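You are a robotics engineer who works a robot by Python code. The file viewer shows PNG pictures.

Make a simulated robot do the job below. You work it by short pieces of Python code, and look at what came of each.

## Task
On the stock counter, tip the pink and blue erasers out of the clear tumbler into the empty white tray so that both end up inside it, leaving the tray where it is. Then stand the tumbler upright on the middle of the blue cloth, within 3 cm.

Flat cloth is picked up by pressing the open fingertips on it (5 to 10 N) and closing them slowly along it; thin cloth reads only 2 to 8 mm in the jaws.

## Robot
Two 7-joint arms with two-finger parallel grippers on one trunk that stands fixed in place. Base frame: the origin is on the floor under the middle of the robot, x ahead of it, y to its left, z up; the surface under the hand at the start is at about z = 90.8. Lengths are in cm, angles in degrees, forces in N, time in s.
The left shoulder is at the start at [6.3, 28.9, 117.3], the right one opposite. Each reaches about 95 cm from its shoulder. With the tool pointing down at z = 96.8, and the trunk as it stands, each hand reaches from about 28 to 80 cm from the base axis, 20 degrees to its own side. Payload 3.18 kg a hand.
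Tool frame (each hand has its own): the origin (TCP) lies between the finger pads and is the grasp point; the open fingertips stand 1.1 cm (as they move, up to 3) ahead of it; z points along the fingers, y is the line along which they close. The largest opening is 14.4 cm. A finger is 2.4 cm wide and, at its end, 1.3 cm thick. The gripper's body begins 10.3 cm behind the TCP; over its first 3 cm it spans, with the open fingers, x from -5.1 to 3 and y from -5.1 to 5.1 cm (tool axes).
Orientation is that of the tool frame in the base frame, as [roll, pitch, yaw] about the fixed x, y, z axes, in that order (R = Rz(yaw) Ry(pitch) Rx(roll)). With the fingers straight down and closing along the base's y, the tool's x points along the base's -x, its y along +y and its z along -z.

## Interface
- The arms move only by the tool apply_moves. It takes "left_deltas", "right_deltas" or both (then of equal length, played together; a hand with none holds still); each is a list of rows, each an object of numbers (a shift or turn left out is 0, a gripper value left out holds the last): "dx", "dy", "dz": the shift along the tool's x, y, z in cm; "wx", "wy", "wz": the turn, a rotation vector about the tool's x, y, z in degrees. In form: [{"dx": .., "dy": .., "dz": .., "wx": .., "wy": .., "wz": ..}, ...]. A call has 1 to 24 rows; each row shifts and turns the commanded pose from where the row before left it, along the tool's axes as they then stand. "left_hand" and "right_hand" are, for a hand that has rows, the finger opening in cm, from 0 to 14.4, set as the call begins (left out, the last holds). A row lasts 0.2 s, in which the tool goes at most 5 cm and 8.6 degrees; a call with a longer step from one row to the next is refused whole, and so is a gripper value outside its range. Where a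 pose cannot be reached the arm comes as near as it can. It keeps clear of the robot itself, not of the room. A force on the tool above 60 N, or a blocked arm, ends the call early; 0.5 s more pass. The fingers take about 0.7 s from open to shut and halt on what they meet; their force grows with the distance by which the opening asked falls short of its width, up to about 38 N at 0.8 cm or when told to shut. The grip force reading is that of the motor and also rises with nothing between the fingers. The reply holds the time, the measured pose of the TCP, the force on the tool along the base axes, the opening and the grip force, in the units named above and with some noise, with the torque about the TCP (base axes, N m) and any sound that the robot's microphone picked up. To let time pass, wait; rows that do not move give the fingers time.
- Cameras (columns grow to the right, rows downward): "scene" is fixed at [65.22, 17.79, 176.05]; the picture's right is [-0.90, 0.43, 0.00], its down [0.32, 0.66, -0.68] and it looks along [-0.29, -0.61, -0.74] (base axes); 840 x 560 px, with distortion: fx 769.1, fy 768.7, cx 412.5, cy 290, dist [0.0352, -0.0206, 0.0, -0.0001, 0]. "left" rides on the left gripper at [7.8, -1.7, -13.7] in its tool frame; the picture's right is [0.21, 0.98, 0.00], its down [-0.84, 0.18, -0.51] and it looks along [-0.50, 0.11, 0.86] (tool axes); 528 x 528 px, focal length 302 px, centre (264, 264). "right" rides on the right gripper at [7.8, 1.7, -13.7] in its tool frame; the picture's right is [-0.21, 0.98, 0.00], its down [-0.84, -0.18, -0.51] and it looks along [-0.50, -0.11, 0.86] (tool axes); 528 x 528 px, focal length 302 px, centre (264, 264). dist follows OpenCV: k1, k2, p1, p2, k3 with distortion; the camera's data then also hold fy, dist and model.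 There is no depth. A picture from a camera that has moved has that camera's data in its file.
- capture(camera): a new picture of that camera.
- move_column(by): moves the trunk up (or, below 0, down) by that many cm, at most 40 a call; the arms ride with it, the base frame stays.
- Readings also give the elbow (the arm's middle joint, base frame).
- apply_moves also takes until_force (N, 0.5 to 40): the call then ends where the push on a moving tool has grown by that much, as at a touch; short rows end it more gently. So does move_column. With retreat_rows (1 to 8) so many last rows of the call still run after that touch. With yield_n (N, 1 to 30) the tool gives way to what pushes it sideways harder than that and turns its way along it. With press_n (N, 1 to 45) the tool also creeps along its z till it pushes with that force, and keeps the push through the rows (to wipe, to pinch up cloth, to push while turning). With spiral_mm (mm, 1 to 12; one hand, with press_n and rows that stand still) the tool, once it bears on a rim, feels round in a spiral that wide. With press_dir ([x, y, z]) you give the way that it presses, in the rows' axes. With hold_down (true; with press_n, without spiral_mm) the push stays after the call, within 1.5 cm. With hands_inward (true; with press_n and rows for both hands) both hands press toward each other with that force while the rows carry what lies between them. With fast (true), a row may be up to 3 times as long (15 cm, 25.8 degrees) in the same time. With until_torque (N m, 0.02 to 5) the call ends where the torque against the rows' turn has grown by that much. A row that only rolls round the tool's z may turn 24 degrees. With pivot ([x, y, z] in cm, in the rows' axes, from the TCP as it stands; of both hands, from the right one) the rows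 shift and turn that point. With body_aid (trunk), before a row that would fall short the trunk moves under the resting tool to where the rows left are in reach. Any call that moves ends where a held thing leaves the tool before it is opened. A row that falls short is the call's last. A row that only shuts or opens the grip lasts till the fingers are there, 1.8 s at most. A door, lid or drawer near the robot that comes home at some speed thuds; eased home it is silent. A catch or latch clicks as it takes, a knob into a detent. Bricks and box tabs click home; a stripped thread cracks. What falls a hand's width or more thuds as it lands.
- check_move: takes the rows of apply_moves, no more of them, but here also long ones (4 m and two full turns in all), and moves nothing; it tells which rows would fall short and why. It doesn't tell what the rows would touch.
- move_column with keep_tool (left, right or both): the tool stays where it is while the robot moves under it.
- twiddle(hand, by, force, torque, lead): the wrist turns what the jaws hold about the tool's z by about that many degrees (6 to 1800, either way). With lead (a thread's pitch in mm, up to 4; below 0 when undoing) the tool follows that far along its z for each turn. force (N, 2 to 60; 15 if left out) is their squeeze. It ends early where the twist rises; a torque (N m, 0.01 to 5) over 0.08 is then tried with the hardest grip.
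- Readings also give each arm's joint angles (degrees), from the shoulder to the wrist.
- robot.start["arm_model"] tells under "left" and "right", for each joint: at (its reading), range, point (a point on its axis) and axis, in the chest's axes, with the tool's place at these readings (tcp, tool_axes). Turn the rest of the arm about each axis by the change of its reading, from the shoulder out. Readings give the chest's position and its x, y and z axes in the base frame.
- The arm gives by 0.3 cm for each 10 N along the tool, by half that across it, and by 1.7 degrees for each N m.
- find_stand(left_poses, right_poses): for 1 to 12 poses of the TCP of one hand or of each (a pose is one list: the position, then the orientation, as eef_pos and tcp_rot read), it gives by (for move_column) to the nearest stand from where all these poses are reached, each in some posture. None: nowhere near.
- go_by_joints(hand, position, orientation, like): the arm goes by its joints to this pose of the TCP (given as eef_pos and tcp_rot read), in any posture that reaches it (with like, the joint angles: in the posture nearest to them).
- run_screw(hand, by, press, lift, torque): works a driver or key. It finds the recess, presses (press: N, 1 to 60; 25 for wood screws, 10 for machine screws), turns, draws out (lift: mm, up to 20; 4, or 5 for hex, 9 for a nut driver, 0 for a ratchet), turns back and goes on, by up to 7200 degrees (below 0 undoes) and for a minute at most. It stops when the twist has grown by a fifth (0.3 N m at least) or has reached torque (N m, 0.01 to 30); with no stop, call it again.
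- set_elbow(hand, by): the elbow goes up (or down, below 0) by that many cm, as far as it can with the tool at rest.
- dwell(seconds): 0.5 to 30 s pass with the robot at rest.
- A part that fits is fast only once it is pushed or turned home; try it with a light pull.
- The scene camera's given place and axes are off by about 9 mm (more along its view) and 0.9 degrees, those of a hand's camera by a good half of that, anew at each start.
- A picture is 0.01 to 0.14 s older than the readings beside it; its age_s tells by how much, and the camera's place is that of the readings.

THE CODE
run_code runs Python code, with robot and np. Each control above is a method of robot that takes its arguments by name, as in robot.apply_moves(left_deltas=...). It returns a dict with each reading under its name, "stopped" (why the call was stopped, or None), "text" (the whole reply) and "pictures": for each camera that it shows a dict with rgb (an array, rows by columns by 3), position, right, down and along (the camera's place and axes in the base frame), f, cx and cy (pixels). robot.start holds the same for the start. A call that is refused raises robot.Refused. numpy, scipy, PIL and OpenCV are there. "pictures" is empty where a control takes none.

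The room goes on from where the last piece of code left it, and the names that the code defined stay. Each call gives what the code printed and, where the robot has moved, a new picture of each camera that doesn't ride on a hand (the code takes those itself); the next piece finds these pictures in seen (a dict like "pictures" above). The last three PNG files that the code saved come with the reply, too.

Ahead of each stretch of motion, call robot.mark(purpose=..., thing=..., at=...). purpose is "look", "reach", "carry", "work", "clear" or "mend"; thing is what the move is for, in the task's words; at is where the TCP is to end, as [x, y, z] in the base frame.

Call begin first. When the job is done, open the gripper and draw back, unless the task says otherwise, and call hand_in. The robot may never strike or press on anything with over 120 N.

Request:
begin()

```text
The code runs in /workdir/runs/start0.
clock: 0.0
left_eef_pos: [33.88, -5.11, 130.34]
left_tcp_rot: [-179.8, 0.0, -180.0]
left_contact_force: [-0.1, -0.4, 0.2]
left_moment: [0.01, -0.07, -0.01]
left_finger_gap: 14.38
left_grasp_force: 0.1
left_joint angles: [144.7, 1.9, -86.2, 78.9, -85.4, 128.2, -141.0]
left_elbow: [28.95, 26.83, 145.58]
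right_eef_pos: [40.28, -44.86, 125.59]
right_tcp_rot: [179.9, 0.0, 180.0]
right_contact_force: [-0.7, -1.3, 0.4]
right_moment: [-0.01, -0.02, -0.02]
right_finger_gap: 14.37
right_grasp_force: 0.0
right_joint angles: [-8.9, 121.3, 44.9, 98.8, -109.3, 143.7, 155.2]
right_elbow: [12.44, -58.92, 137.03]
trunk travel left (down, up): [-25.4, 11.6]
chest position: [4.34, -0.16, 117.48]
chest axes: [[0.9982, -0.0002, -0.0604], [0.0002, 1.0, 0.0], [0.0604, 0.0, 0.9982]]
at 0 s; pictures: scene
```

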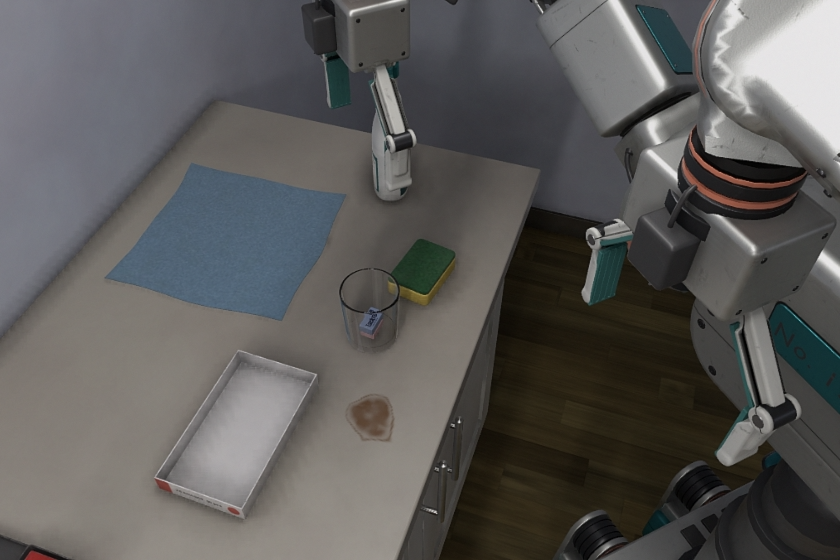

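```python
from PIL import Image
import cv2, json
print(robot.start.keys())
print(robot.start['arm_model'])
P={}
for c in ['scene','left','right']:
    r=robot.capture(camera=c)
    p=r['pictures'][c]; P[c]=p
    print(c,{k:v for k,v in p.items() if k!='rgb'})
Image.fromarray(P['left']['rgb']).resize((1056,1056),Image.LANCZOS).save('l.png')
Image.fromarray(P['right']['rgb']).resize((1056,1056),Image.LANCZOS).save('r.png')
Image.fromarray(P['scene']['rgb']).crop((300,220,480,380)).resize((1080,960),Image.LANCZOS).save('s.png')
```

```text
dict_keys(['stopped', 'text', 'clock', 'left_eef_pos', 'left_tcp_rot', 'left_contact_force', 'left_moment', 'left_finger_gap', 'left_grasp_force', 'left_joint angles', 'left_elbow', 'right_eef_pos', 'right_tcp_rot', 'right_contact_force', 'right_moment', 'right_finger_gap', 'right_grasp_force', 'right_joint angles', 'right_elbow', 'trunk travel left (down, up)', 'chest position', 'chest axes', 'pictures', 'arm_model'])
{'left': {'at': [144.7, 1.87, -86.24, 78.93, -85.45, 128.16, -141.05], 'range': [[-66.0, 170.0], [-23.0, 147.0], [-147.0, 147.0], [2.0, 144.0], [-164.0, 164.0], [-164.0, 164.0], [-172.0, 172.0]], 'point': [[2.0, 21.56, 0.0], [2.0, 28.86, 0.0], [8.31, 29.21, 8.91], [22.92, 26.93, 29.89], [25.54, 17.17, 34.72], [27.29, -5.05, 39.74], [27.62, -5.06, 34.25]], 'axis': [[0.0, -1.0, 0.0], [-0.8161, 0.0, 0.5778], [-0.5775, -0.0326, -0.8157], [0.8156, -0.0655, -0.5749], [-0.0768, 0.9725, -0.2198], [0.5126, 0.6748, 0.5309], [-0.0602, 0.0016, 0.9982]], 'slides': [False, False, False, False, False, False, False], 'tcp': [28.8, -5.09, 14.69], 'tool_axes': [[-0.9982, -0.001, -0.0602], [-0.0009, 1.0, -0.0017], [0.0602, -0.0016, -0.9982]]}, 'right': {'at': [-8.87, 121.27, 44.86, 98.82, -109.31, 143.71, 155.17], 'range': [[-66.0, 170.0], [-23.0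, 147.0], [-147.0, 147.0], [2.0, 144.0], [-164.0, 164.0], [-164.0, 164.0], [-172.0, 172.0]], 'point': [[2.0, -21.56, 0.0], [2.0, -28.86, 0.0], [2.88, -38.19, 5.6], [7.4, -58.83, 20.19], [16.32, -55.99, 26.33], [33.95, -44.73, 35.52], [34.29, -44.73, 30.03]], 'axis': [[0.0, -1.0, 0.0], [-0.988, 0.0, 0.1542], [0.08, -0.8547, 0.5129], [-0.6035, 0.368, 0.7074], [0.7717, 0.4928, 0.402], [0.3948, 0.7855, -0.4766], [0.0606, 0.0007, -0.9982]], 'slides': [False, False, False, False, False, False, False], 'tcp': [35.47, -44.72, 10.46], 'tool_axes': [[-0.9982, 0.0021, -0.0605], [0.0021, 1.0, 0.0008], [0.0606, 0.0007, -0.9982]]}}
scene {'position': array([ 65.22,  17.79, 176.05]), 'right': array([-0.9008,  0.4342,  0.    ]), 'down': array([ 0.3202,  0.6645, -0.6752]), 'along': array([-0.2932, -0.6083, -0.7376]), 'f': 769.1, 'cx': 412.5, 'cy': 290.0, 'fy': 768.7, 'dist': array([ 0.0352, -0.0206,  0.    , -0.0001,  0.    ]), 'model': 'radial', 'age_s': 0.056}
left {'position': array([ 26.15,  -6.75, 144.03]), 'right': array([-0.2077,  0.9782, -0.0025]), 'down': array([0.8426, 0.1802, 0.5075]), 'along': array([ 0.4969,  0.1033, -0.8617]), 'f': 302.1, 'cx': 264.0, 'cy': 264.0, 'age_s': 0.046}
right {'position': array([ 32.58, -43.11, 139.31]), 'right': array([0.2111, 0.9775, 0.0014]), 'down': array([ 0.8421, -0.1826,  0.5075]), 'along': array([ 0.4963, -0.106 , -0.8616]), 'f': 302.1, 'cx': 264.0, 'cy': 264.0, 'age_s': 0.042}
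at 0 s; pictures: l.png, r.png, s.png
```

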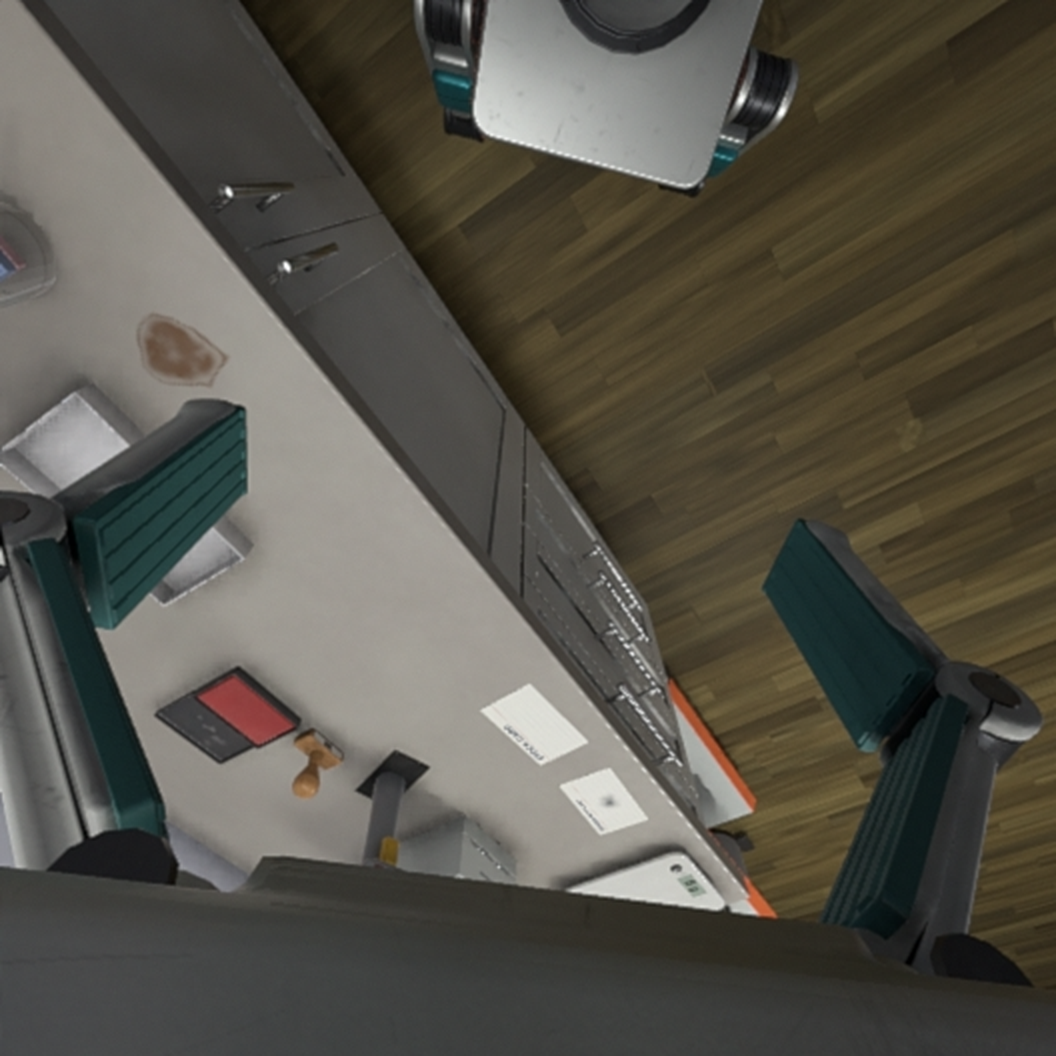

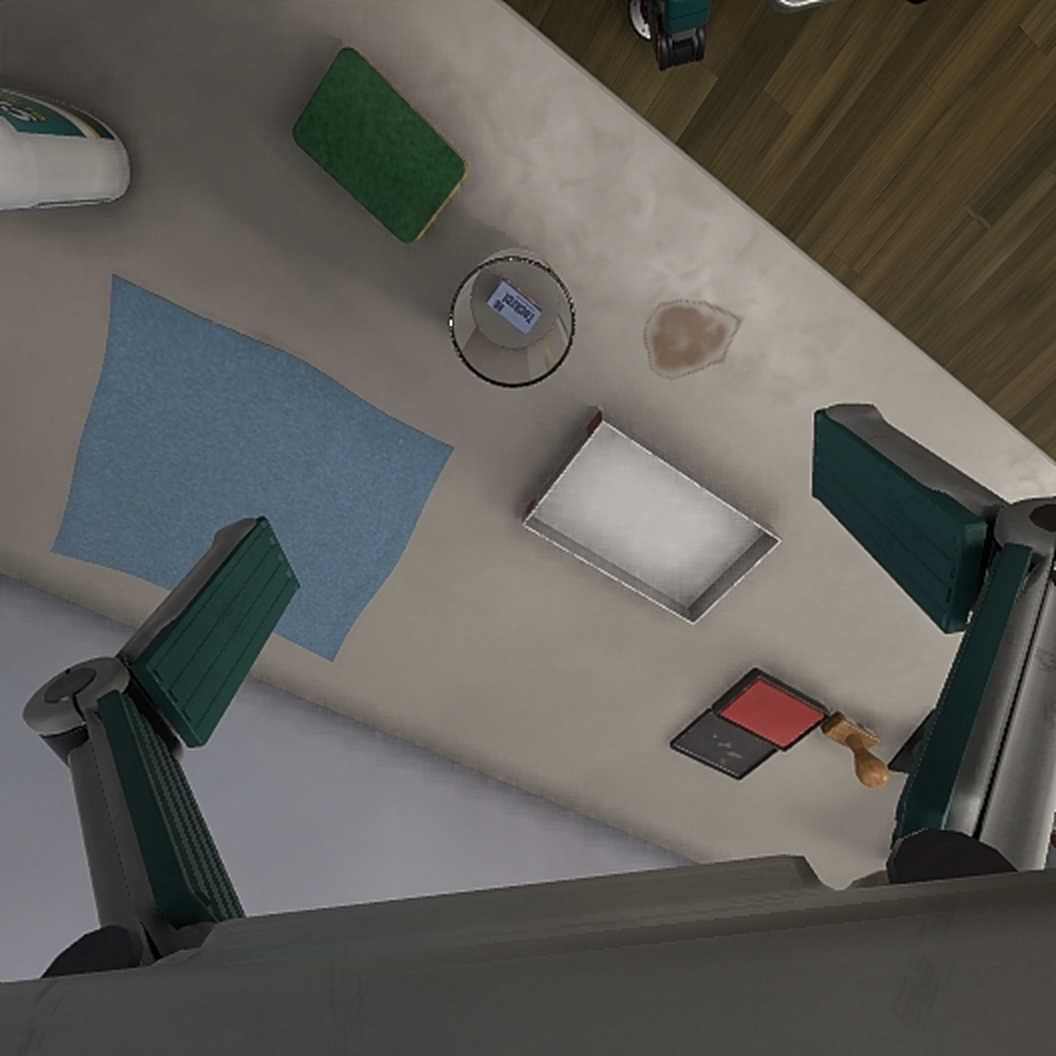

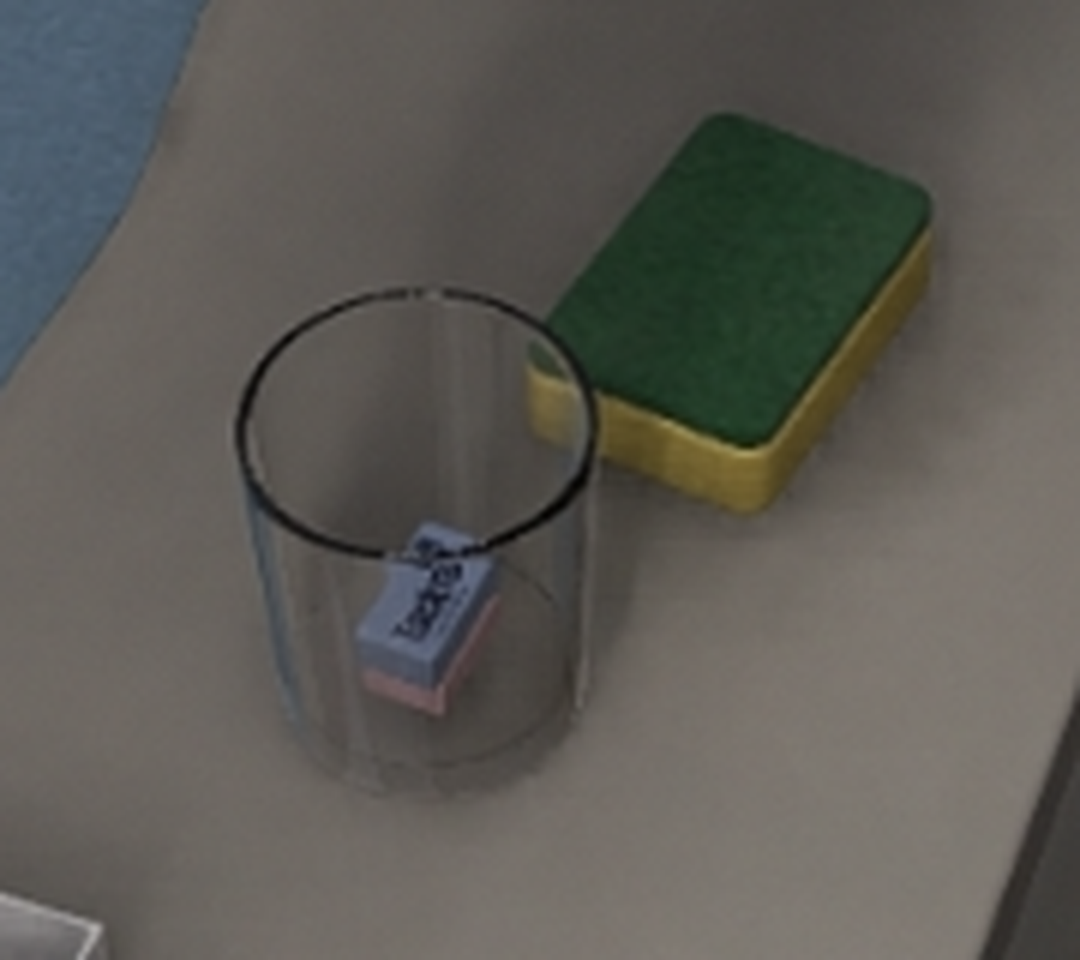

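```python
def ray(p,u,v):
    fy=p.get('fy',p['f'])
    if 'dist' in p:
        K=np.array([[p['f'],0,p['cx']],[0,fy,p['cy']],[0,0,1]])
        x,y=cv2.undistortPoints(np.array([[[u,v]]],float),K,np.array(p['dist']))[0,0]
    else:
        x=(u-p['cx'])/p['f']; y=(v-p['cy'])/fy
    d=x*p['right']+y*p['down']+p['along']
    return np.array(p['position'],float),d/np.linalg.norm(d)
def onz(p,u,v,z):
    o,d=ray(p,u,v); return o+d*(z-o[2])/d[2]
def tri(obs):
    A=np.zeros((3,3));b=np.zeros(3);rs=[ray(*o) for o in obs]
    for o,d in rs:
        M=np.eye(3)-np.outer(d,d);A+=M;b+=M@o
    X=np.linalg.solve(A,b)
    return X,[np.linalg.norm(np.cross(X-o,d)) for o,d in rs]
def proj(p,X):
    X=np.atleast_2d(X)-p['position']
    x=X@p['right']/(X@p['along']);y=X@p['down']/(X@p['along'])
    if 'dist' in p:
        k1,k2,p1,p2,k3=p['dist'];r2=x*x+y*y;s=1+k1*r2+k2*r2*r2
        x,y=x*s+2*p1*x*y+p2*(r2+2*x*x),y*s+p1*(r2+2*y*y)+2*p2*x*y
    return np.c_[x*p['f']+p['cx'],y*p.get('fy',p['f'])+p['cy']]
np.set_printoptions(precision=2,suppress=True,linewidth=150)
S,Rr,L=P['scene'],P['right'],P['left']
pairs={'c1':((192,164),(52,551)),'c2':((346,195),(113,274)),'c3':((280,319),(454,448)),'c4':((106,278),(333,661)),
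't1':((239,351),(524,523)),'t2':((318,374),(602,418)),'t3':((243,510),(780,540)),'t4':((155,478),(694,623)),
'rim':((369.6,290.7),(512,321)),'stain':((371,417),(688,337)),'eraser':((371,318),(514,305)),'sponge':((423,266),(380,145))}
for k,(a,b) in pairs.items():
    X,e=tri([(S,*a),(Rr,b[0]/2,b[1]/2)])
    print(k,X,np.array(e),'scene@90.8',onz(S,*a,90.8),'right@90.8',onz(Rr,b[0]/2,b[1]/2,90.8))
Image.fromarray(Rr['rgb']).crop((205,105,305,205)).resize((1000,1000),Image.LANCZOS).save('r.png')
Image.fromarray(S['rgb']).crop((140,335,340,535)).resize((1000,1000),Image.LANCZOS).save('s.png')
Image.fromarray(S['rgb']).resize((1680,1120),Image.LANCZOS).save('s2.png')
```

```text
c1 [ 53.28 -93.49  92.16] [0.73 0.73] scene@90.8 [ 53.24 -96.48  90.8 ] right@90.8 [ 53.4 -93.9  90.8]
c2 [ 32.85 -73.24  93.73] [0.54 0.54] scene@90.8 [ 32.   -77.06  90.8 ] right@90.8 [ 32.46 -74.7   90.8 ]
c3 [ 51.08 -53.61  92.64] [0.55 0.55] scene@90.8 [ 51.13 -55.72  90.8 ] right@90.8 [ 51.32 -53.63  90.8 ]
c4 [ 71.78 -72.79  92.05] [0.58 0.58] scene@90.8 [ 72.13 -74.92  90.8 ] right@90.8 [ 72.25 -72.96  90.8 ]
t1 [ 58.24 -49.15  94.49] [0.44 0.44] scene@90.8 [ 58.21 -52.63  90.8 ] right@90.8 [ 59.92 -49.33  90.8 ]
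t2 [ 50.16 -41.09  94.6 ] [0.33 0.33] scene@90.8 [ 49.7  -44.11  90.8 ] right@90.8 [ 51.34 -40.72  90.8 ]
t3 [ 64.7  -27.37  94.11] [0.19 0.19] scene@90.8 [ 64.83 -29.34  90.8 ] right@90.8 [ 66.85 -26.12  90.8 ]
t4 [ 72.65 -35.57  94.15] [0.37 0.37] scene@90.8 [ 73.22 -38.1   90.8 ] right@90.8 [ 75.21 -34.8   90.8 ]
rim [ 40.35 -45.88 101.33] [0.41 0.41] scene@90.8 [ 37.2  -55.18  90.8 ] right@90.8 [ 42.05 -46.36  90.8 ]
stain [ 46.03 -33.56  92.23] [0.31 0.31] scene@90.8 [ 45.96 -34.63  90.8 ] right@90.8 [ 46.16 -33.11  90.8 ]
eraser [ 40.4  -45.86  95.85] [0.4 0.4] scene@90.8 [ 39.17 -50.16  90.8 ] right@90.8 [ 40.93 -45.94  90.8 ]
sponge [ 29.63 -51.7   95.93] [0.36 0.36] scene@90.8 [ 27.68 -56.35  90.8 ] right@90.8 [ 28.92 -52.52  90.8 ]
at 0 s; pictures: r.png, s.png, s2.png
```

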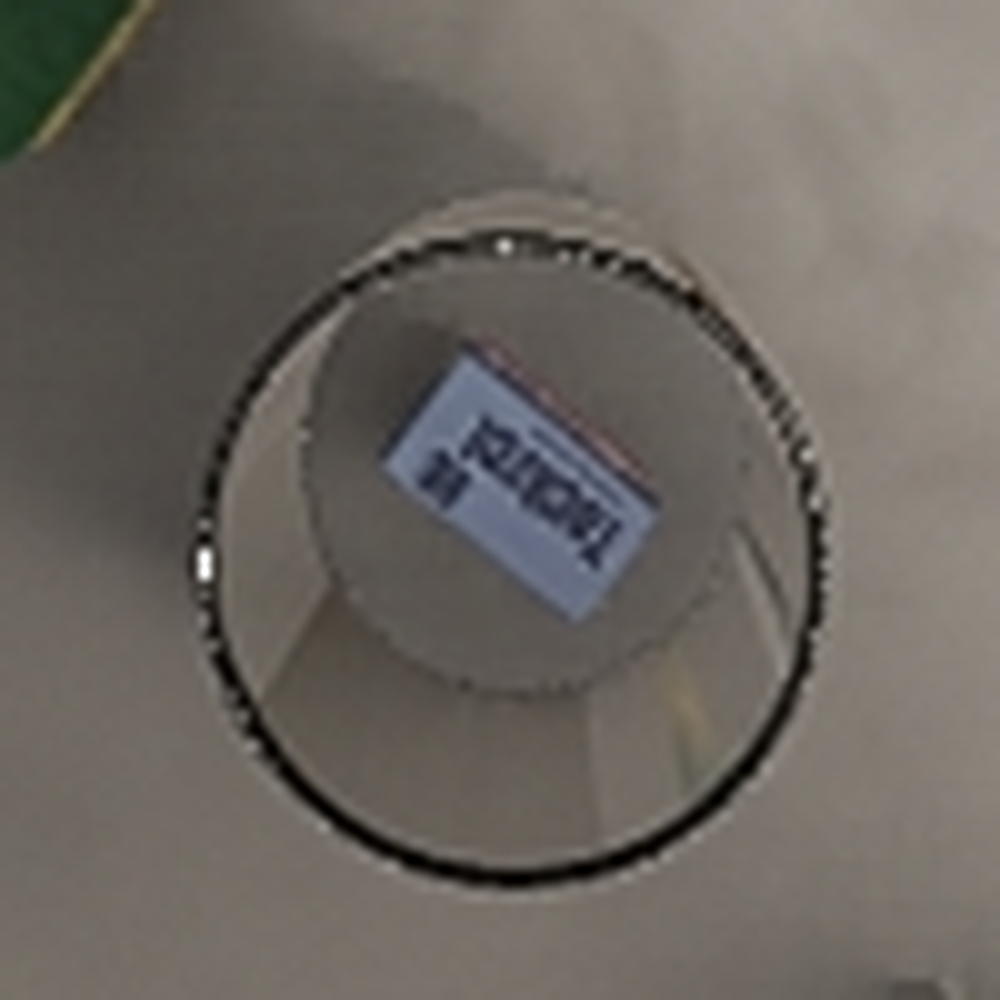

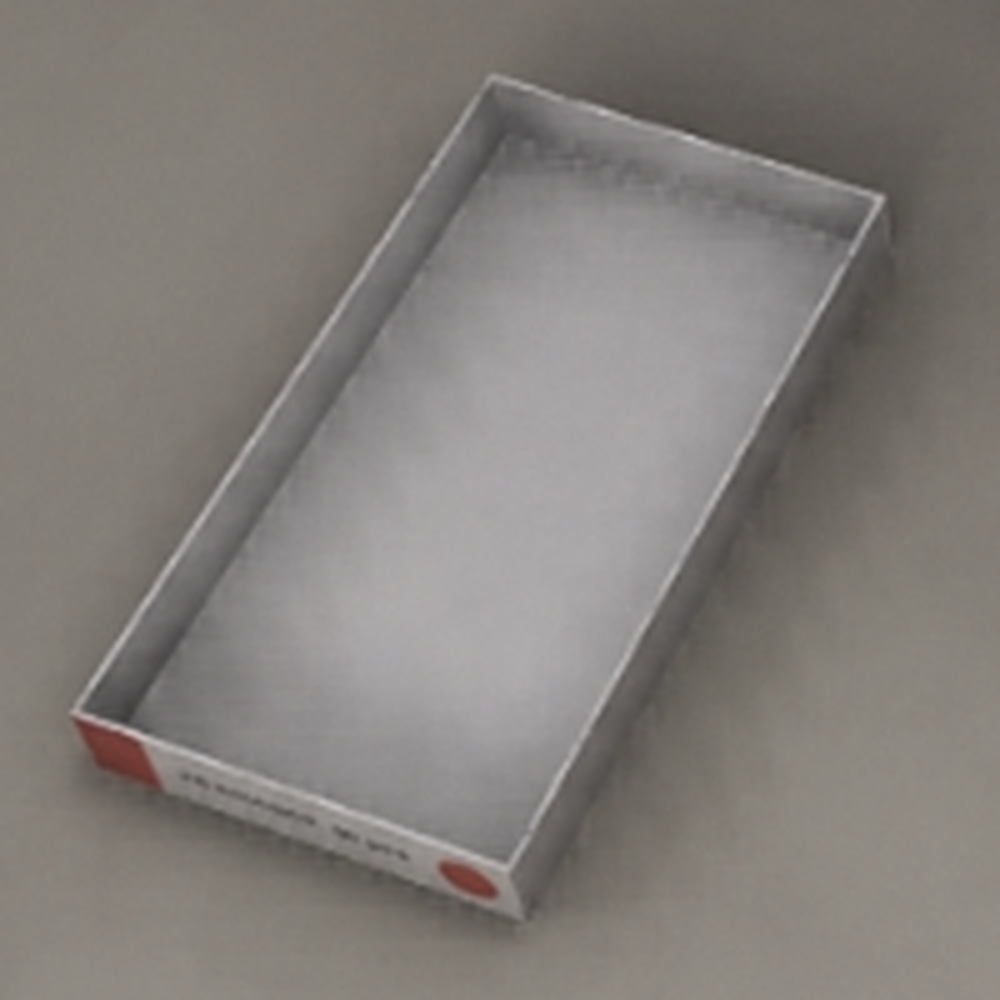

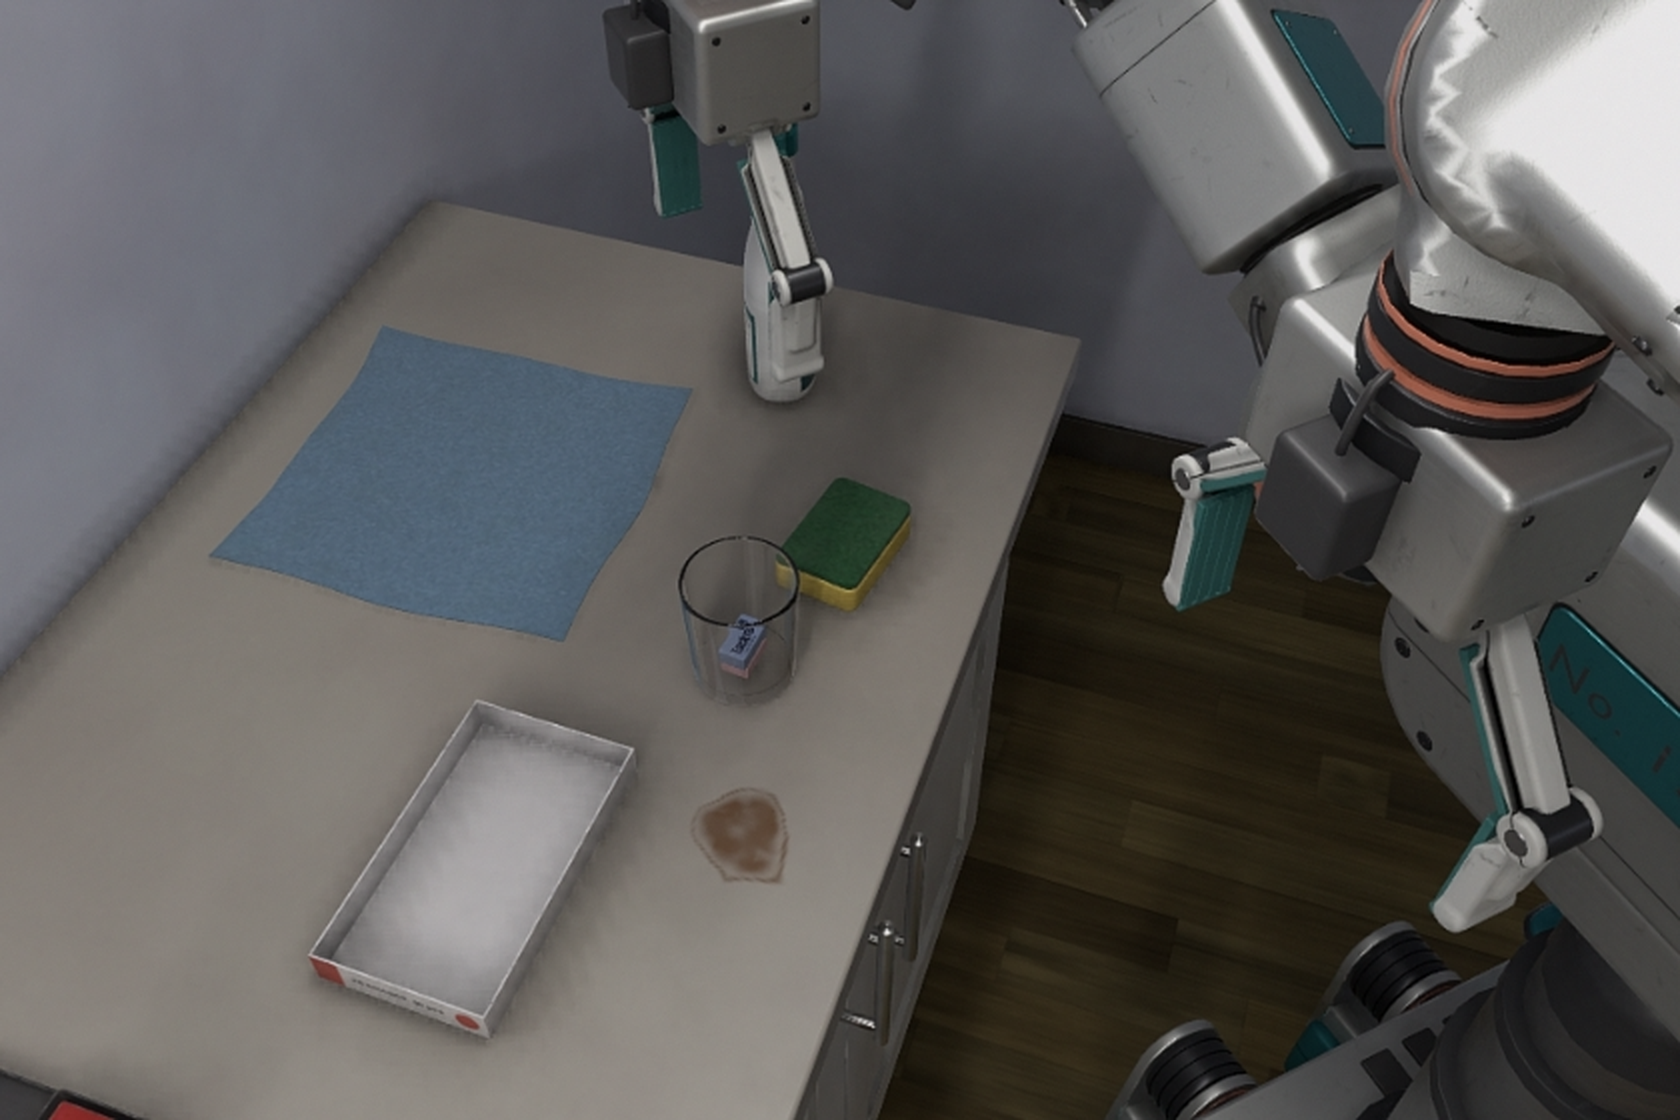

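```python
from scipy.optimize import least_squares
from scipy.spatial.transform import Rotation as Ro
def adj(p,x):
    q=dict(p);R=Ro.from_rotvec(np.radians(x[3:6])).as_matrix()
    q['position']=p['position']+x[:3]
    for k in ['right','down','along']: q[k]=R@p[k]
    return q
h=lambda a:(a[0]/2,a[1]/2)
obs={ # name:(zprior,sig,{cam:px})
'c1':(91.1,.4,{'scene':h((383,326)),'right':h((52,551))}),
'c2':(91.1,.6,{'scene':h((693,389)),'right':h((113,274))}),
'c3':(91.1,.4,{'scene':h((562,640)),'right':h((454,448))}),
'c4':(91.1,.4,{'scene':h((211,556)),'right':h((333,661))}),
't1':(93.5,3,{'scene':(140+493/5,335+75/5),'right':h((524,523))}),
't2':(93.5,3,{'scene':(140+884/5,335+197/5),'right':h((602,418)),'left':h((79,391))}),
't3':(93.5,3,{'scene':(140+508/5,335+868/5),'right':h((780,540)),'left':h((244,557))}),
't4':(93.5,3,{'scene':(140+73/5,335+712/5),'right':h((694,623)),'left':h((166,605))}),
'stain':(90.8,.1,{'scene':h((742,835)),'right':h((689,337)),'left':h((180,350))}),
'stip':(90.8,.1,{'scene':h((782,883)),'right':h((742,316)),'left':h((229,357))}),
'p1':(92,1,{'right':h((756,668)),'left':h((237,667))}),
'p3':(91.5,1,{'right':h((741,779)),'left':h((220,762))}),
'p4':(91.5,1,{'right':h((670,745)),'left':h((155,714))}),
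'rim':(100,5,{'scene':(300+417/6,220+424/6),'right':(205+51.2,105+55.8)}),
}
names=list(obs);cams=['scene','right','left']
X0=np.array([tri([(P[c],*px) for c,px in obs[n][2].items()])[0] for n in names])
sig={'scene':(.6,.55),'right':(.3,.3),'left':(.3,.3)}
def res(x):
    r=[];Q={}
    for i,c in enumerate(cams):
        Q[c]=adj(P[c],x[6*i:6*i+6]);r+=list(x[6*i:6*i+3]/sig[c][0])+list(x[6*i+3:6*i+6]/sig[c][1])
    X=x[18:].reshape(-1,3)
    for n,Xn in zip(names,X):
        r.append((Xn[2]-obs[n][0])/obs[n][1])
        for c,px in obs[n][2].items(): r+=list((proj(Q[c],Xn)[0]-px)/0.7)
    zt=X[4:8,2];r+=list((zt-zt.mean())/.05)
    return np.array(r)
sol=least_squares(res,np.r_[np.zeros(18),X0.ravel()])
print(sol.cost,sol.x[:18].reshape(3,6))
W=dict(zip(names,sol.x[18:].reshape(-1,3)))
for n in W: print(n,W[n])
Q={c:adj(P[c],sol.x[6*i:6*i+6]) for i,c in enumerate(cams)}
zr=W['rim'][2]
for c,pts in [('right',[(205+19.5,105+56),(205+82.9,105+56),(205+51,105+22.8),(205+51,105+88.8)]),('scene',[(300+234/6,220+430/6),(300+600/6,220+420/6)])]:
    pp=np.array([onz(Q[c],*p,zr) for p in pts]);print(pp,np.linalg.norm(pp[0]-pp[1]))
print('tray bottom corner',onz(Q['scene'],140+522/5,335+920/5,90.8))
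print('bottle base',onz(Q['scene'],391,201,90.8),onz(Q['right'],65,85,90.8))
for px in [(217,101),(540,170),(400,558),(0,350)]: print('counter',onz(Q['scene'],*px,90.8))
for px in [(0,577),(700,865)]: print('wall',onz(Q['right'],*h(px),90.8))
for px in [(347,45),(470,168),(411,245),(290,130)]: print('sponge',onz(Q['right'],*h(px),94))
def overlay(p,curves,box,sc,fn):
    im=np.array(Image.fromarray(p['rgb']).crop(box).resize(((box[2]-box[0])*sc,(box[3]-box[1])*sc),Image.LANCZOS))
    for cv in curves:
        for u,v in proj(p,cv): cv2.circle(im,(int((u-box[0])*sc),int((v-box[1])*sc)),2,(255,0,0),-1)
    Image.fromarray(im).save(fn)
def circ(c,r,z,n=48):
    t=np.linspace(0,2*np.pi,n,endpoint=False);return np.c_[c[0]+r*np.cos(t),c[1]+r*np.sin(t),np.full(n,z)]
cs=[circ(W['rim'],3.95,zr),circ(W['rim'],3.7,90.8)]
overlay(Q['scene'],cs,(320,250,420,370),8,'s.png');overlay(Q['right'],cs,(205,105,305,205),9,'r.png')
```

```text
9.688528762914668 [[-0.2  -0.12 -0.33  0.44 -0.2  -0.23]
 [-0.07 -0.18  0.04 -0.12  0.09 -0.08]
 [ 0.12  0.21  0.03  0.1   0.02  0.21]]
c1 [ 53.11 -94.01  91.14]
c2 [ 32.25 -74.76  91.19]
c3 [ 51.07 -53.88  91.04]
c4 [ 71.84 -73.1   91.05]
t1 [ 58.33 -49.39  93.31]
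t2 [ 50.32 -41.06  93.28]
t3 [ 64.86 -27.33  93.3 ]
t4 [ 72.82 -35.59  93.3 ]
stain [ 45.98 -33.43  90.79]
stip [ 45.31 -29.17  90.82]
p1 [ 82.04 -29.28  91.52]
p3 [ 99.23 -31.68  91.98]
p4 [ 92.21 -39.38  91.49]
rim [ 40.24 -46.04  99.85]
[[ 39.37 -49.93  99.85]
 [ 41.07 -42.1   99.85]
 [ 36.47 -45.17  99.85]
 [ 44.34 -47.    99.85]] 8.011345500042843
[[ 43.99 -47.7   99.85]
 [ 36.6  -44.44  99.85]] 8.078176649699717
tray bottom corner [ 64.93 -27.27  90.8 ]
bottle base [ 26.06 -70.44  90.8 ] [ 26.47 -70.2   90.8 ]
counter [  43.76 -110.66   90.8 ]
counter [ -0.42 -66.45  90.8 ]
counter [ 50.61 -15.09  90.8 ]
counter [ 87.47 -65.89  90.8 ]
wall [  54.85 -101.14   90.8 ]
wall [118.34 -37.62  90.8 ]
sponge [ 23.83 -52.43  94.  ]
sponge [ 31.43 -46.93  94.  ]
sponge [ 34.94 -52.04  94.  ]
sponge [ 27.05 -57.44  94.  ]
at 0 s; pictures: s.png, r.png
```

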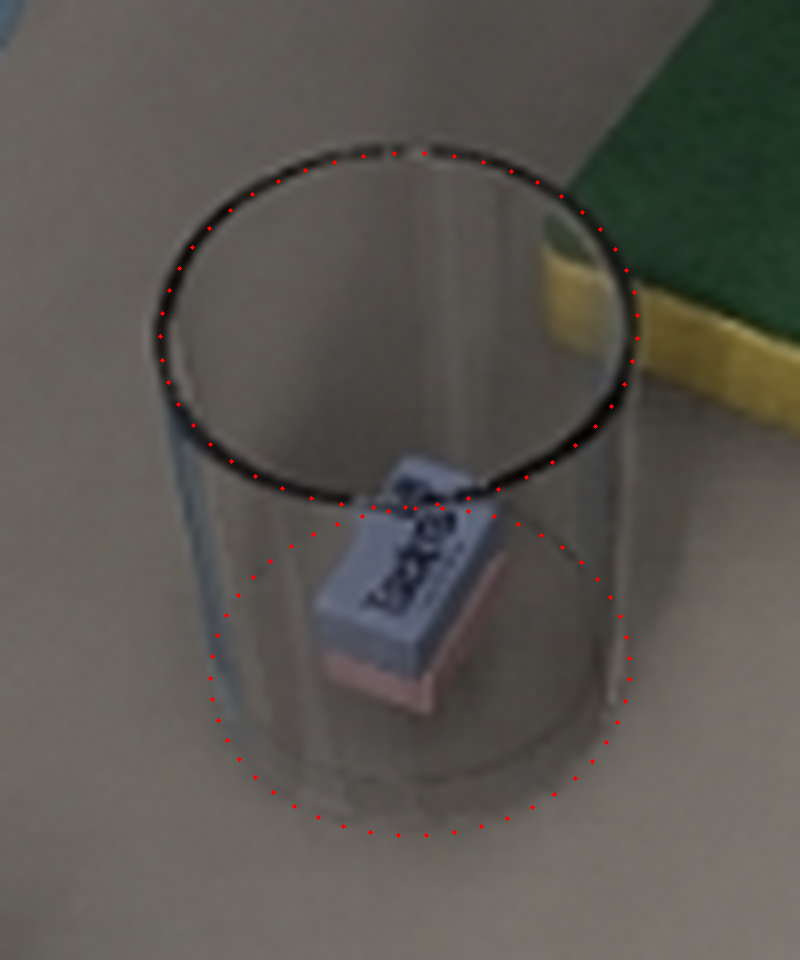

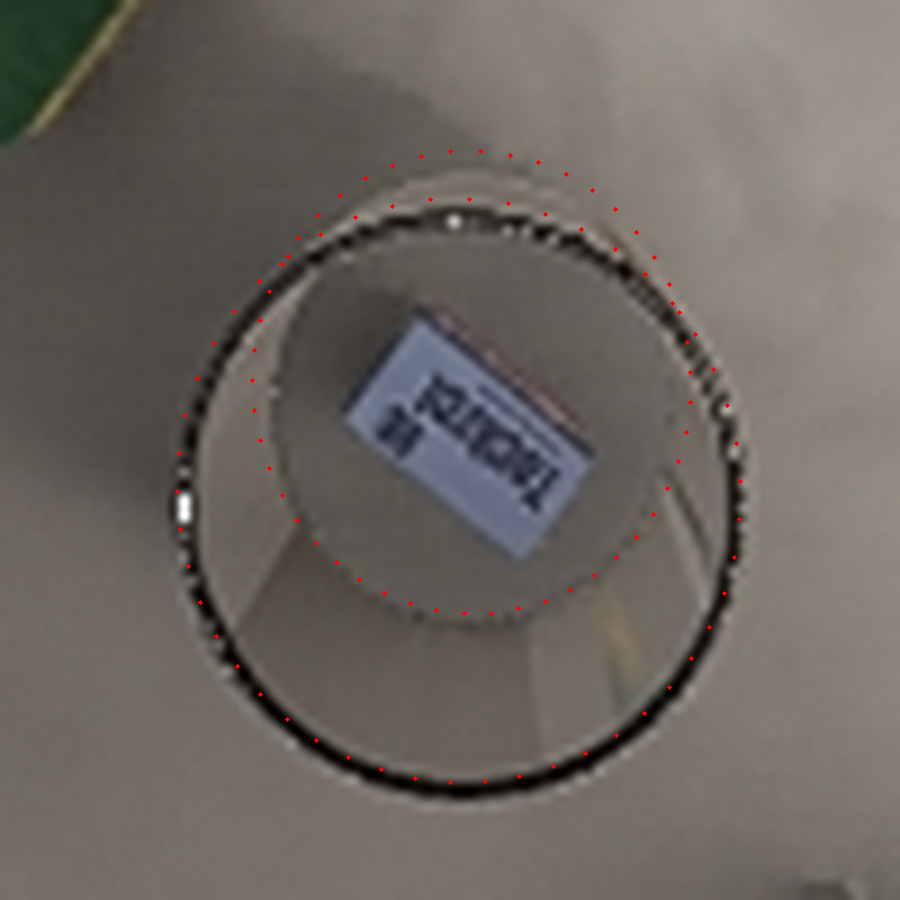

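```python
st=robot.start
AM=st['arm_model']['right']
def fk(q,chest=None):
    cp,ca=chest if chest is not None else (np.array(st['chest position']),np.array(st['chest axes']).T)
    R=np.eye(3);t=np.zeros(3);pts=[]
    for i in range(7):
        p=np.array(AM['point'][i]);a=np.array(AM['axis'][i]);a=a/np.linalg.norm(a)
        pts.append(R@p+t)
        Ri=Ro.from_rotvec(a*np.radians(q[i]-AM['at'][i])).as_matrix()
        t=R@(p-Ri@p)+t;R=R@Ri
    T=R@np.array(AM['tcp'])+t;RT=R@np.array(AM['tool_axes']).T
    return cp+ca@T,ca@RT,np.array([cp+ca@p for p in pts])
print(fk(AM['at']))
def Rof(rpy): return Ro.from_euler('xyz',rpy,degrees=True).as_matrix()
def rpy(R): return Ro.from_matrix(R).as_euler('xyz',degrees=True)
def side(az,th,roll=0):
    a,t=np.radians([az,th])
    z=np.array([np.cos(a)*np.cos(t),np.sin(a)*np.cos(t),-np.sin(t)])
    x=np.array([np.cos(a)*np.sin(t),np.sin(a)*np.sin(t),np.cos(t)])
    return np.c_[x,np.cross(z,x),z]@Ro.from_rotvec([0,0,np.radians(roll)]).as_matrix()
def rows_of(p0,R0,poses):
    rows=[]
    for p,R in poses:
        d=R0.T@(np.array(p)-p0);w=np.degrees(Ro.from_matrix(R0.T@R).as_rotvec())
        rows.append(dict(zip(['dx','dy','dz','wx','wy','wz'],map(float,np.r_[d,w]))));p0,R0=np.array(p),R
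    return rows
lo,hi=np.array(AM['range']).T
def ik(p,R,q0,chest=None,w=0.01):
    def f(q):
        T,RT,_=fk(q,chest)
        return np.r_[T-p,np.degrees(Ro.from_matrix(R.T@RT).as_rotvec())*.5,w*(q-q0)]
    s=least_squares(f,np.clip(q0,lo+1e-3,hi-1e-3),bounds=(lo,hi));return s.x,np.linalg.norm(s.fun[:6])
C=np.array([40.35,-46.05]);p0=np.array(st['right_eef_pos']);R0=Rof(st['right_tcp_rot'])
for az,th in [(-45,15),(-30,15),(-20,20),(-60,15)]:
    Rg=side(az,th);pg=np.r_[C,96.5]
    poses=[(pg-Rg[:,2]*5+[0,0,8],Rg),(pg,Rg),(pg+[0,0,6],Rg),(np.array([56,-43,102]),side(-35,15,-60)),(np.array([57,-42,100.5]),side(-20,15,-135)),(np.array([56,-45,104]),side(-35,th,0)),(np.array([52.1,-73.9,103]),side(-45,th)),(np.array([52.1,-73.9,96.7]),side(-45,th))]
    r=robot.check_move(right_deltas=rows_of(p0,R0,poses));print(az,th,r['text'])
    print(robot.find_stand(right_poses=[list(map(float,np.r_[p,rpy(R)])) for p,R in poses])['text'])
```

```text
(array([ 40.37, -44.89, 125.78]), array([[-1.,  0.,  0.],
       [ 0.,  1.,  0.],
       [-0.,  0., -1.]]), array([[  6.33, -21.72, 117.36],
       [  6.33, -29.02, 117.36],
       [  7.55, -38.35, 122.9 ],
       [ 12.93, -58.99, 137.19],
       [ 22.21, -56.15, 142.78],
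       [ 40.37, -44.9 , 150.89],
       [ 40.37, -44.9 , 145.38]]))
-45 15 right hand would fall short: row 1, 2, 3, 4, 5, 6, 7, 8 (row 1: joint 4 at its end (1 is at the shoulder); short by 6.9 cm and 50.0 degrees; another posture of the arm reaches the last pose; with body_aid the robot looks for a place from which the rows are in reach)
by: None
-30 15 right hand would fall short: row 1, 2, 3, 4, 5, 6, 7, 8 (row 1: joint 4 at its end (1 is at the shoulder); short by 8.9 cm and 68.0 degrees; another posture of the arm reaches the last pose; with body_aid the robot looks for a place from which the rows are in reach)
by: None
-20 20 right hand would fall short: row 1, 2, 3, 4, 5, 6, 7, 8 (row 1: joint 4 at its end (1 is at the shoulder); short by 9.3 cm and 77.0 degrees; another posture of the arm reaches the last pose; with body_aid the robot looks for a place from which the rows are in reach)
by: None
-60 15 right hand would fall short: row 1, 2, 3, 4, 5, 6, 7, 8 (row 1: joint 2, 4 at its end (1 is at the shoulder); short by 3.7 cm and 26.0 degrees; another posture of the arm reaches the last pose; with body_aid the robot looks for a place from which the rows are in reach)
by: None
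at 0 s; pictures: scene
```

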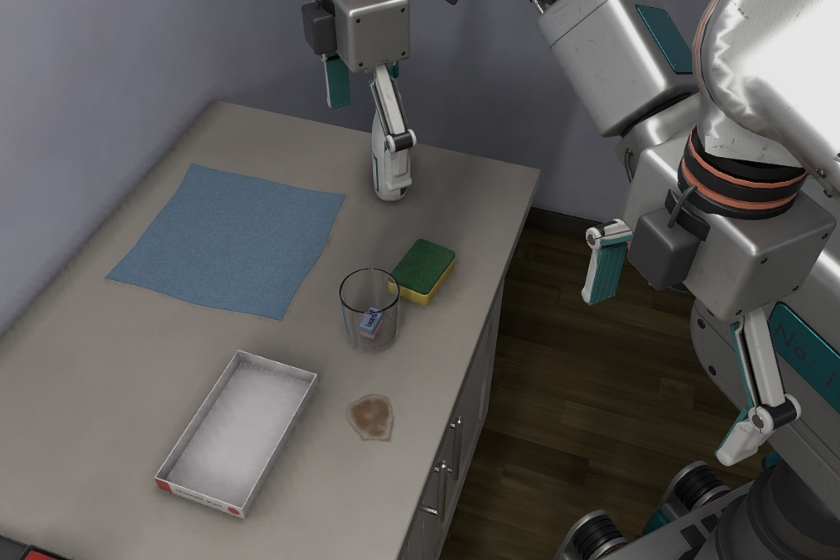

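```python
def fs(poses):
    return robot.find_stand(right_poses=[list(map(float,np.r_[p,rpy(R)])) for p,R in poses])['text']
for th in [10,15,20,30,40]:
    print(th,[(az,fs([(np.r_[C,96.5],side(az,th))])) for az in [-90,-75,-60,-45,-30,-15,0,15,30,45]])
for az in [-60,-45,-30,-20,0,20]:
    print('pour',az,[(th,fs([(np.array([57,-42,100.5]),side(az,th,-135))])) for th in [5,15,30]])
for az in [-75,-60,-45,-30]:
    print('place',az,[(th,fs([(np.array([52.1,-73.9,96.7]),side(az,th))])) for th in [10,15,30]])
```

```text
10 [(-90, 'by: 0.0'), (-75, 'by: 0.0'), (-60, 'by: 10.0'), (-45, 'by: 10.0'), (-30, 'by: 10.0'), (-15, 'by: 10.0'), (0, 'by: 10.0'), (15, 'by: 0.0'), (30, 'by: 0.0'), (45, 'by: 0.0')]
15 [(-90, 'by: 0.0'), (-75, 'by: 0.0'), (-60, 'by: 10.0'), (-45, 'by: 10.0'), (-30, 'by: 10.0'), (-15, 'by: 10.0'), (0, 'by: 10.0'), (15, 'by: 0.0'), (30, 'by: 0.0'), (45, 'by: 0.0')]
20 [(-90, 'by: 0.0'), (-75, 'by: 0.0'), (-60, 'by: 10.0'), (-45, 'by: 10.0'), (-30, 'by: None'), (-15, 'by: 10.0'), (0, 'by: 10.0'), (15, 'by: 0.0'), (30, 'by: 0.0'), (45, 'by: 0.0')]
30 [(-90, 'by: 0.0'), (-75, 'by: 0.0'), (-60, 'by: 10.0'), (-45, 'by: None'), (-30, 'by: None'), (-15, 'by: None'), (0, 'by: 10.0'), (15, 'by: 10.0'), (30, 'by: 0.0'), (45, 'by: 0.0')]
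40 [(-90, 'by: 0.0'), (-75, 'by: 0.0'), (-60, 'by: 10.0'), (-45, 'by: None'), (-30, 'by: None'), (-15, 'by: None'), (0, 'by: 10.0'), (15, 'by: 10.0'), (30, 'by: 0.0'), (45, 'by: 0.0')]
pour -60 [(5, 'by: 0.0'), (15, 'by: 0.0'), (30, 'by: 0.0')]
pour -45 [(5, 'by: 0.0'), (15, 'by: 0.0'), (30, 'by: 0.0')]
pour -30 [(5, 'by: 0.0'), (15, 'by: 0.0'), (30, 'by: 0.0')]
pour -20 [(5, 'by: 0.0'), (15, 'by: 0.0'), (30, 'by: 0.0')]
pour 0 [(5, 'by: 0.0'), (15, 'by: 0.0'), (30, 'by: 0.0')]
pour 20 [(5, 'by: 0.0'), (15, 'by: 0.0'), (30, 'by: 0.0')]
place -75 [(10, 'by: 0.0'), (15, 'by: 0.0'), (30, 'by: 0.0')]
place -60 [(10, 'by: 0.0'), (15, 'by: 0.0'), (30, 'by: 0.0')]
place -45 [(10, 'by: 0.0'), (15, 'by: 0.0'), (30, 'by: 0.0')]
place -30 [(10, 'by: 0.0'), (15, 'by: 0.0'), (30, 'by: 0.0')]
at 0 s; pictures: scene
```

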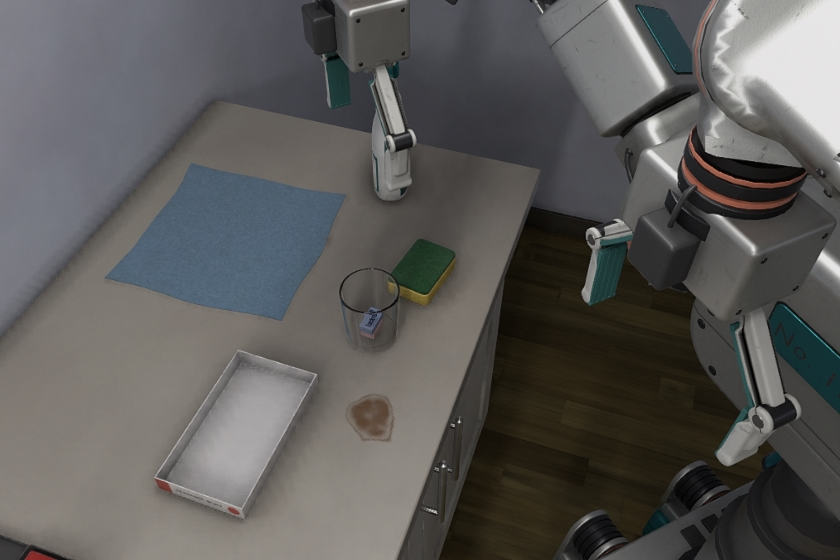

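```python
for az,th in [(-70,15),(-75,15),(-80,15),(-90,15),(-100,15),(-80,20),(-90,20),(15,15),(30,15),(45,15)]:
    Rg=side(az,th);pg=np.r_[C,96.5]
    zh=np.array([np.cos(np.radians(az)),np.sin(np.radians(az)),0])
    poses=[(pg-zh*5+[0,0,6],Rg),(pg,Rg),(pg+[2,0,5],Rg),(np.array([56,-43,102]),side(-45,15,-60)),(np.array([57,-42,100.5]),side(-25,15,-135)),(np.array([56,-45,104]),side(-40,th,0)),(np.array([52.1,-73.9,103]),side(-50,th)),(np.array([52.1,-73.9,96.7]),side(-50,th))]
    try:
        r=robot.check_move(right_deltas=rows_of(p0,R0,poses));print(az,th,r['text'])
    except robot.Refused as e: print(az,th,e)
print(r.keys())
```

```text
-70 15 right hand would fall short: row 1, 2, 3, 4, 5, 6, 7, 8 (row 1: joint 2, 5, 6 at its end (1 is at the shoulder); short by 4.2 cm and 23.0 degrees; another posture of the arm reaches the last pose; with body_aid the robot looks for a place from which the rows are in reach)
-75 15 right hand would fall short: row 1, 2, 3, 4, 5, 6, 7, 8 (row 1: joint 2, 6 at its end (1 is at the shoulder); short by 4.5 cm and 24.0 degrees; another posture of the arm reaches the last pose; with body_aid the robot looks for a place from which the rows are in reach)
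-80 15 right hand would fall short: row 1, 2, 3, 4, 5, 6, 7, 8 (row 1: joint 2, 6 at its end (1 is at the shoulder); short by 4.9 cm and 25.0 degrees; another posture of the arm reaches the last pose; with body_aid the robot looks for a place from which the rows are in reach)
-90 15 right hand would fall short: row 1, 2, 3, 4, 5, 6, 7, 8 (row 1: joint 2, 6 at its end (1 is at the shoulder); short by 5.4 cm and 26.0 degrees; another posture of the arm reaches the last pose; with body_aid the robot looks for a place from which the rows are in reach)
-100 15 right hand would fall short: row 1, 2, 3, 4, 5, 6, 7, 8 (row 1: joint 2, 6 at its end (1 is at the shoulder); short by 6.0 cm and 27.0 degrees; another posture of the arm reaches the last pose; with body_aid the robot looks for a place from which the rows are in reach)
-80 20 right hand would fall short: row 1, 2, 3, 4, 5, 6, 7, 8 (row 1: joint 2, 6 at its end (1 is at the shoulder); short by 2.8 cm and 14.0 degrees; another posture of the arm reaches the last pose; with body_aid the robot looks for a place from which the rows are in reach)
-90 20 right hand would fall short: row 1, 2, 3, 4, 5, 6, 7, 8 (row 1: joint 2, 6 at its end (1 is at the shoulder); short by 3.6 cm and 17.0 degrees; another posture of the arm reaches the last pose; with body_aid the robot looks for a place from which the rows are in reach)
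15 15 right hand would fall short: row 1, 4, 5, 6 (row 1: joint 2, 7 at its end (1 is at the shoulder); short by 17.4 cm and 124.0 degrees; another posture of the arm reaches the last pose; with body_aid the robot looks for a place from which the rows are in reach)
30 15 right hand would fall short: row 1, 4, 5, 6 (row 1: joint 2, 7 at its end (1 is at the shoulder); short by 14.5 cm and 96.0 degrees; another posture of the arm reaches the last pose; with body_aid the robot looks for a place from which the rows are in reach)
45 15 right hand would fall short: row 4, 5, 6 (row 4: joint 4 at its end (1 is at the shoulder); short by 8.1 cm and 53.0 degrees; another posture of the arm reaches the last pose; with body_aid the robot looks for a place from which the rows are in reach)
dict_keys(['stopped', 'text', 'right hand would fall short', 'pictures'])
at 0 s; pictures: scene
```

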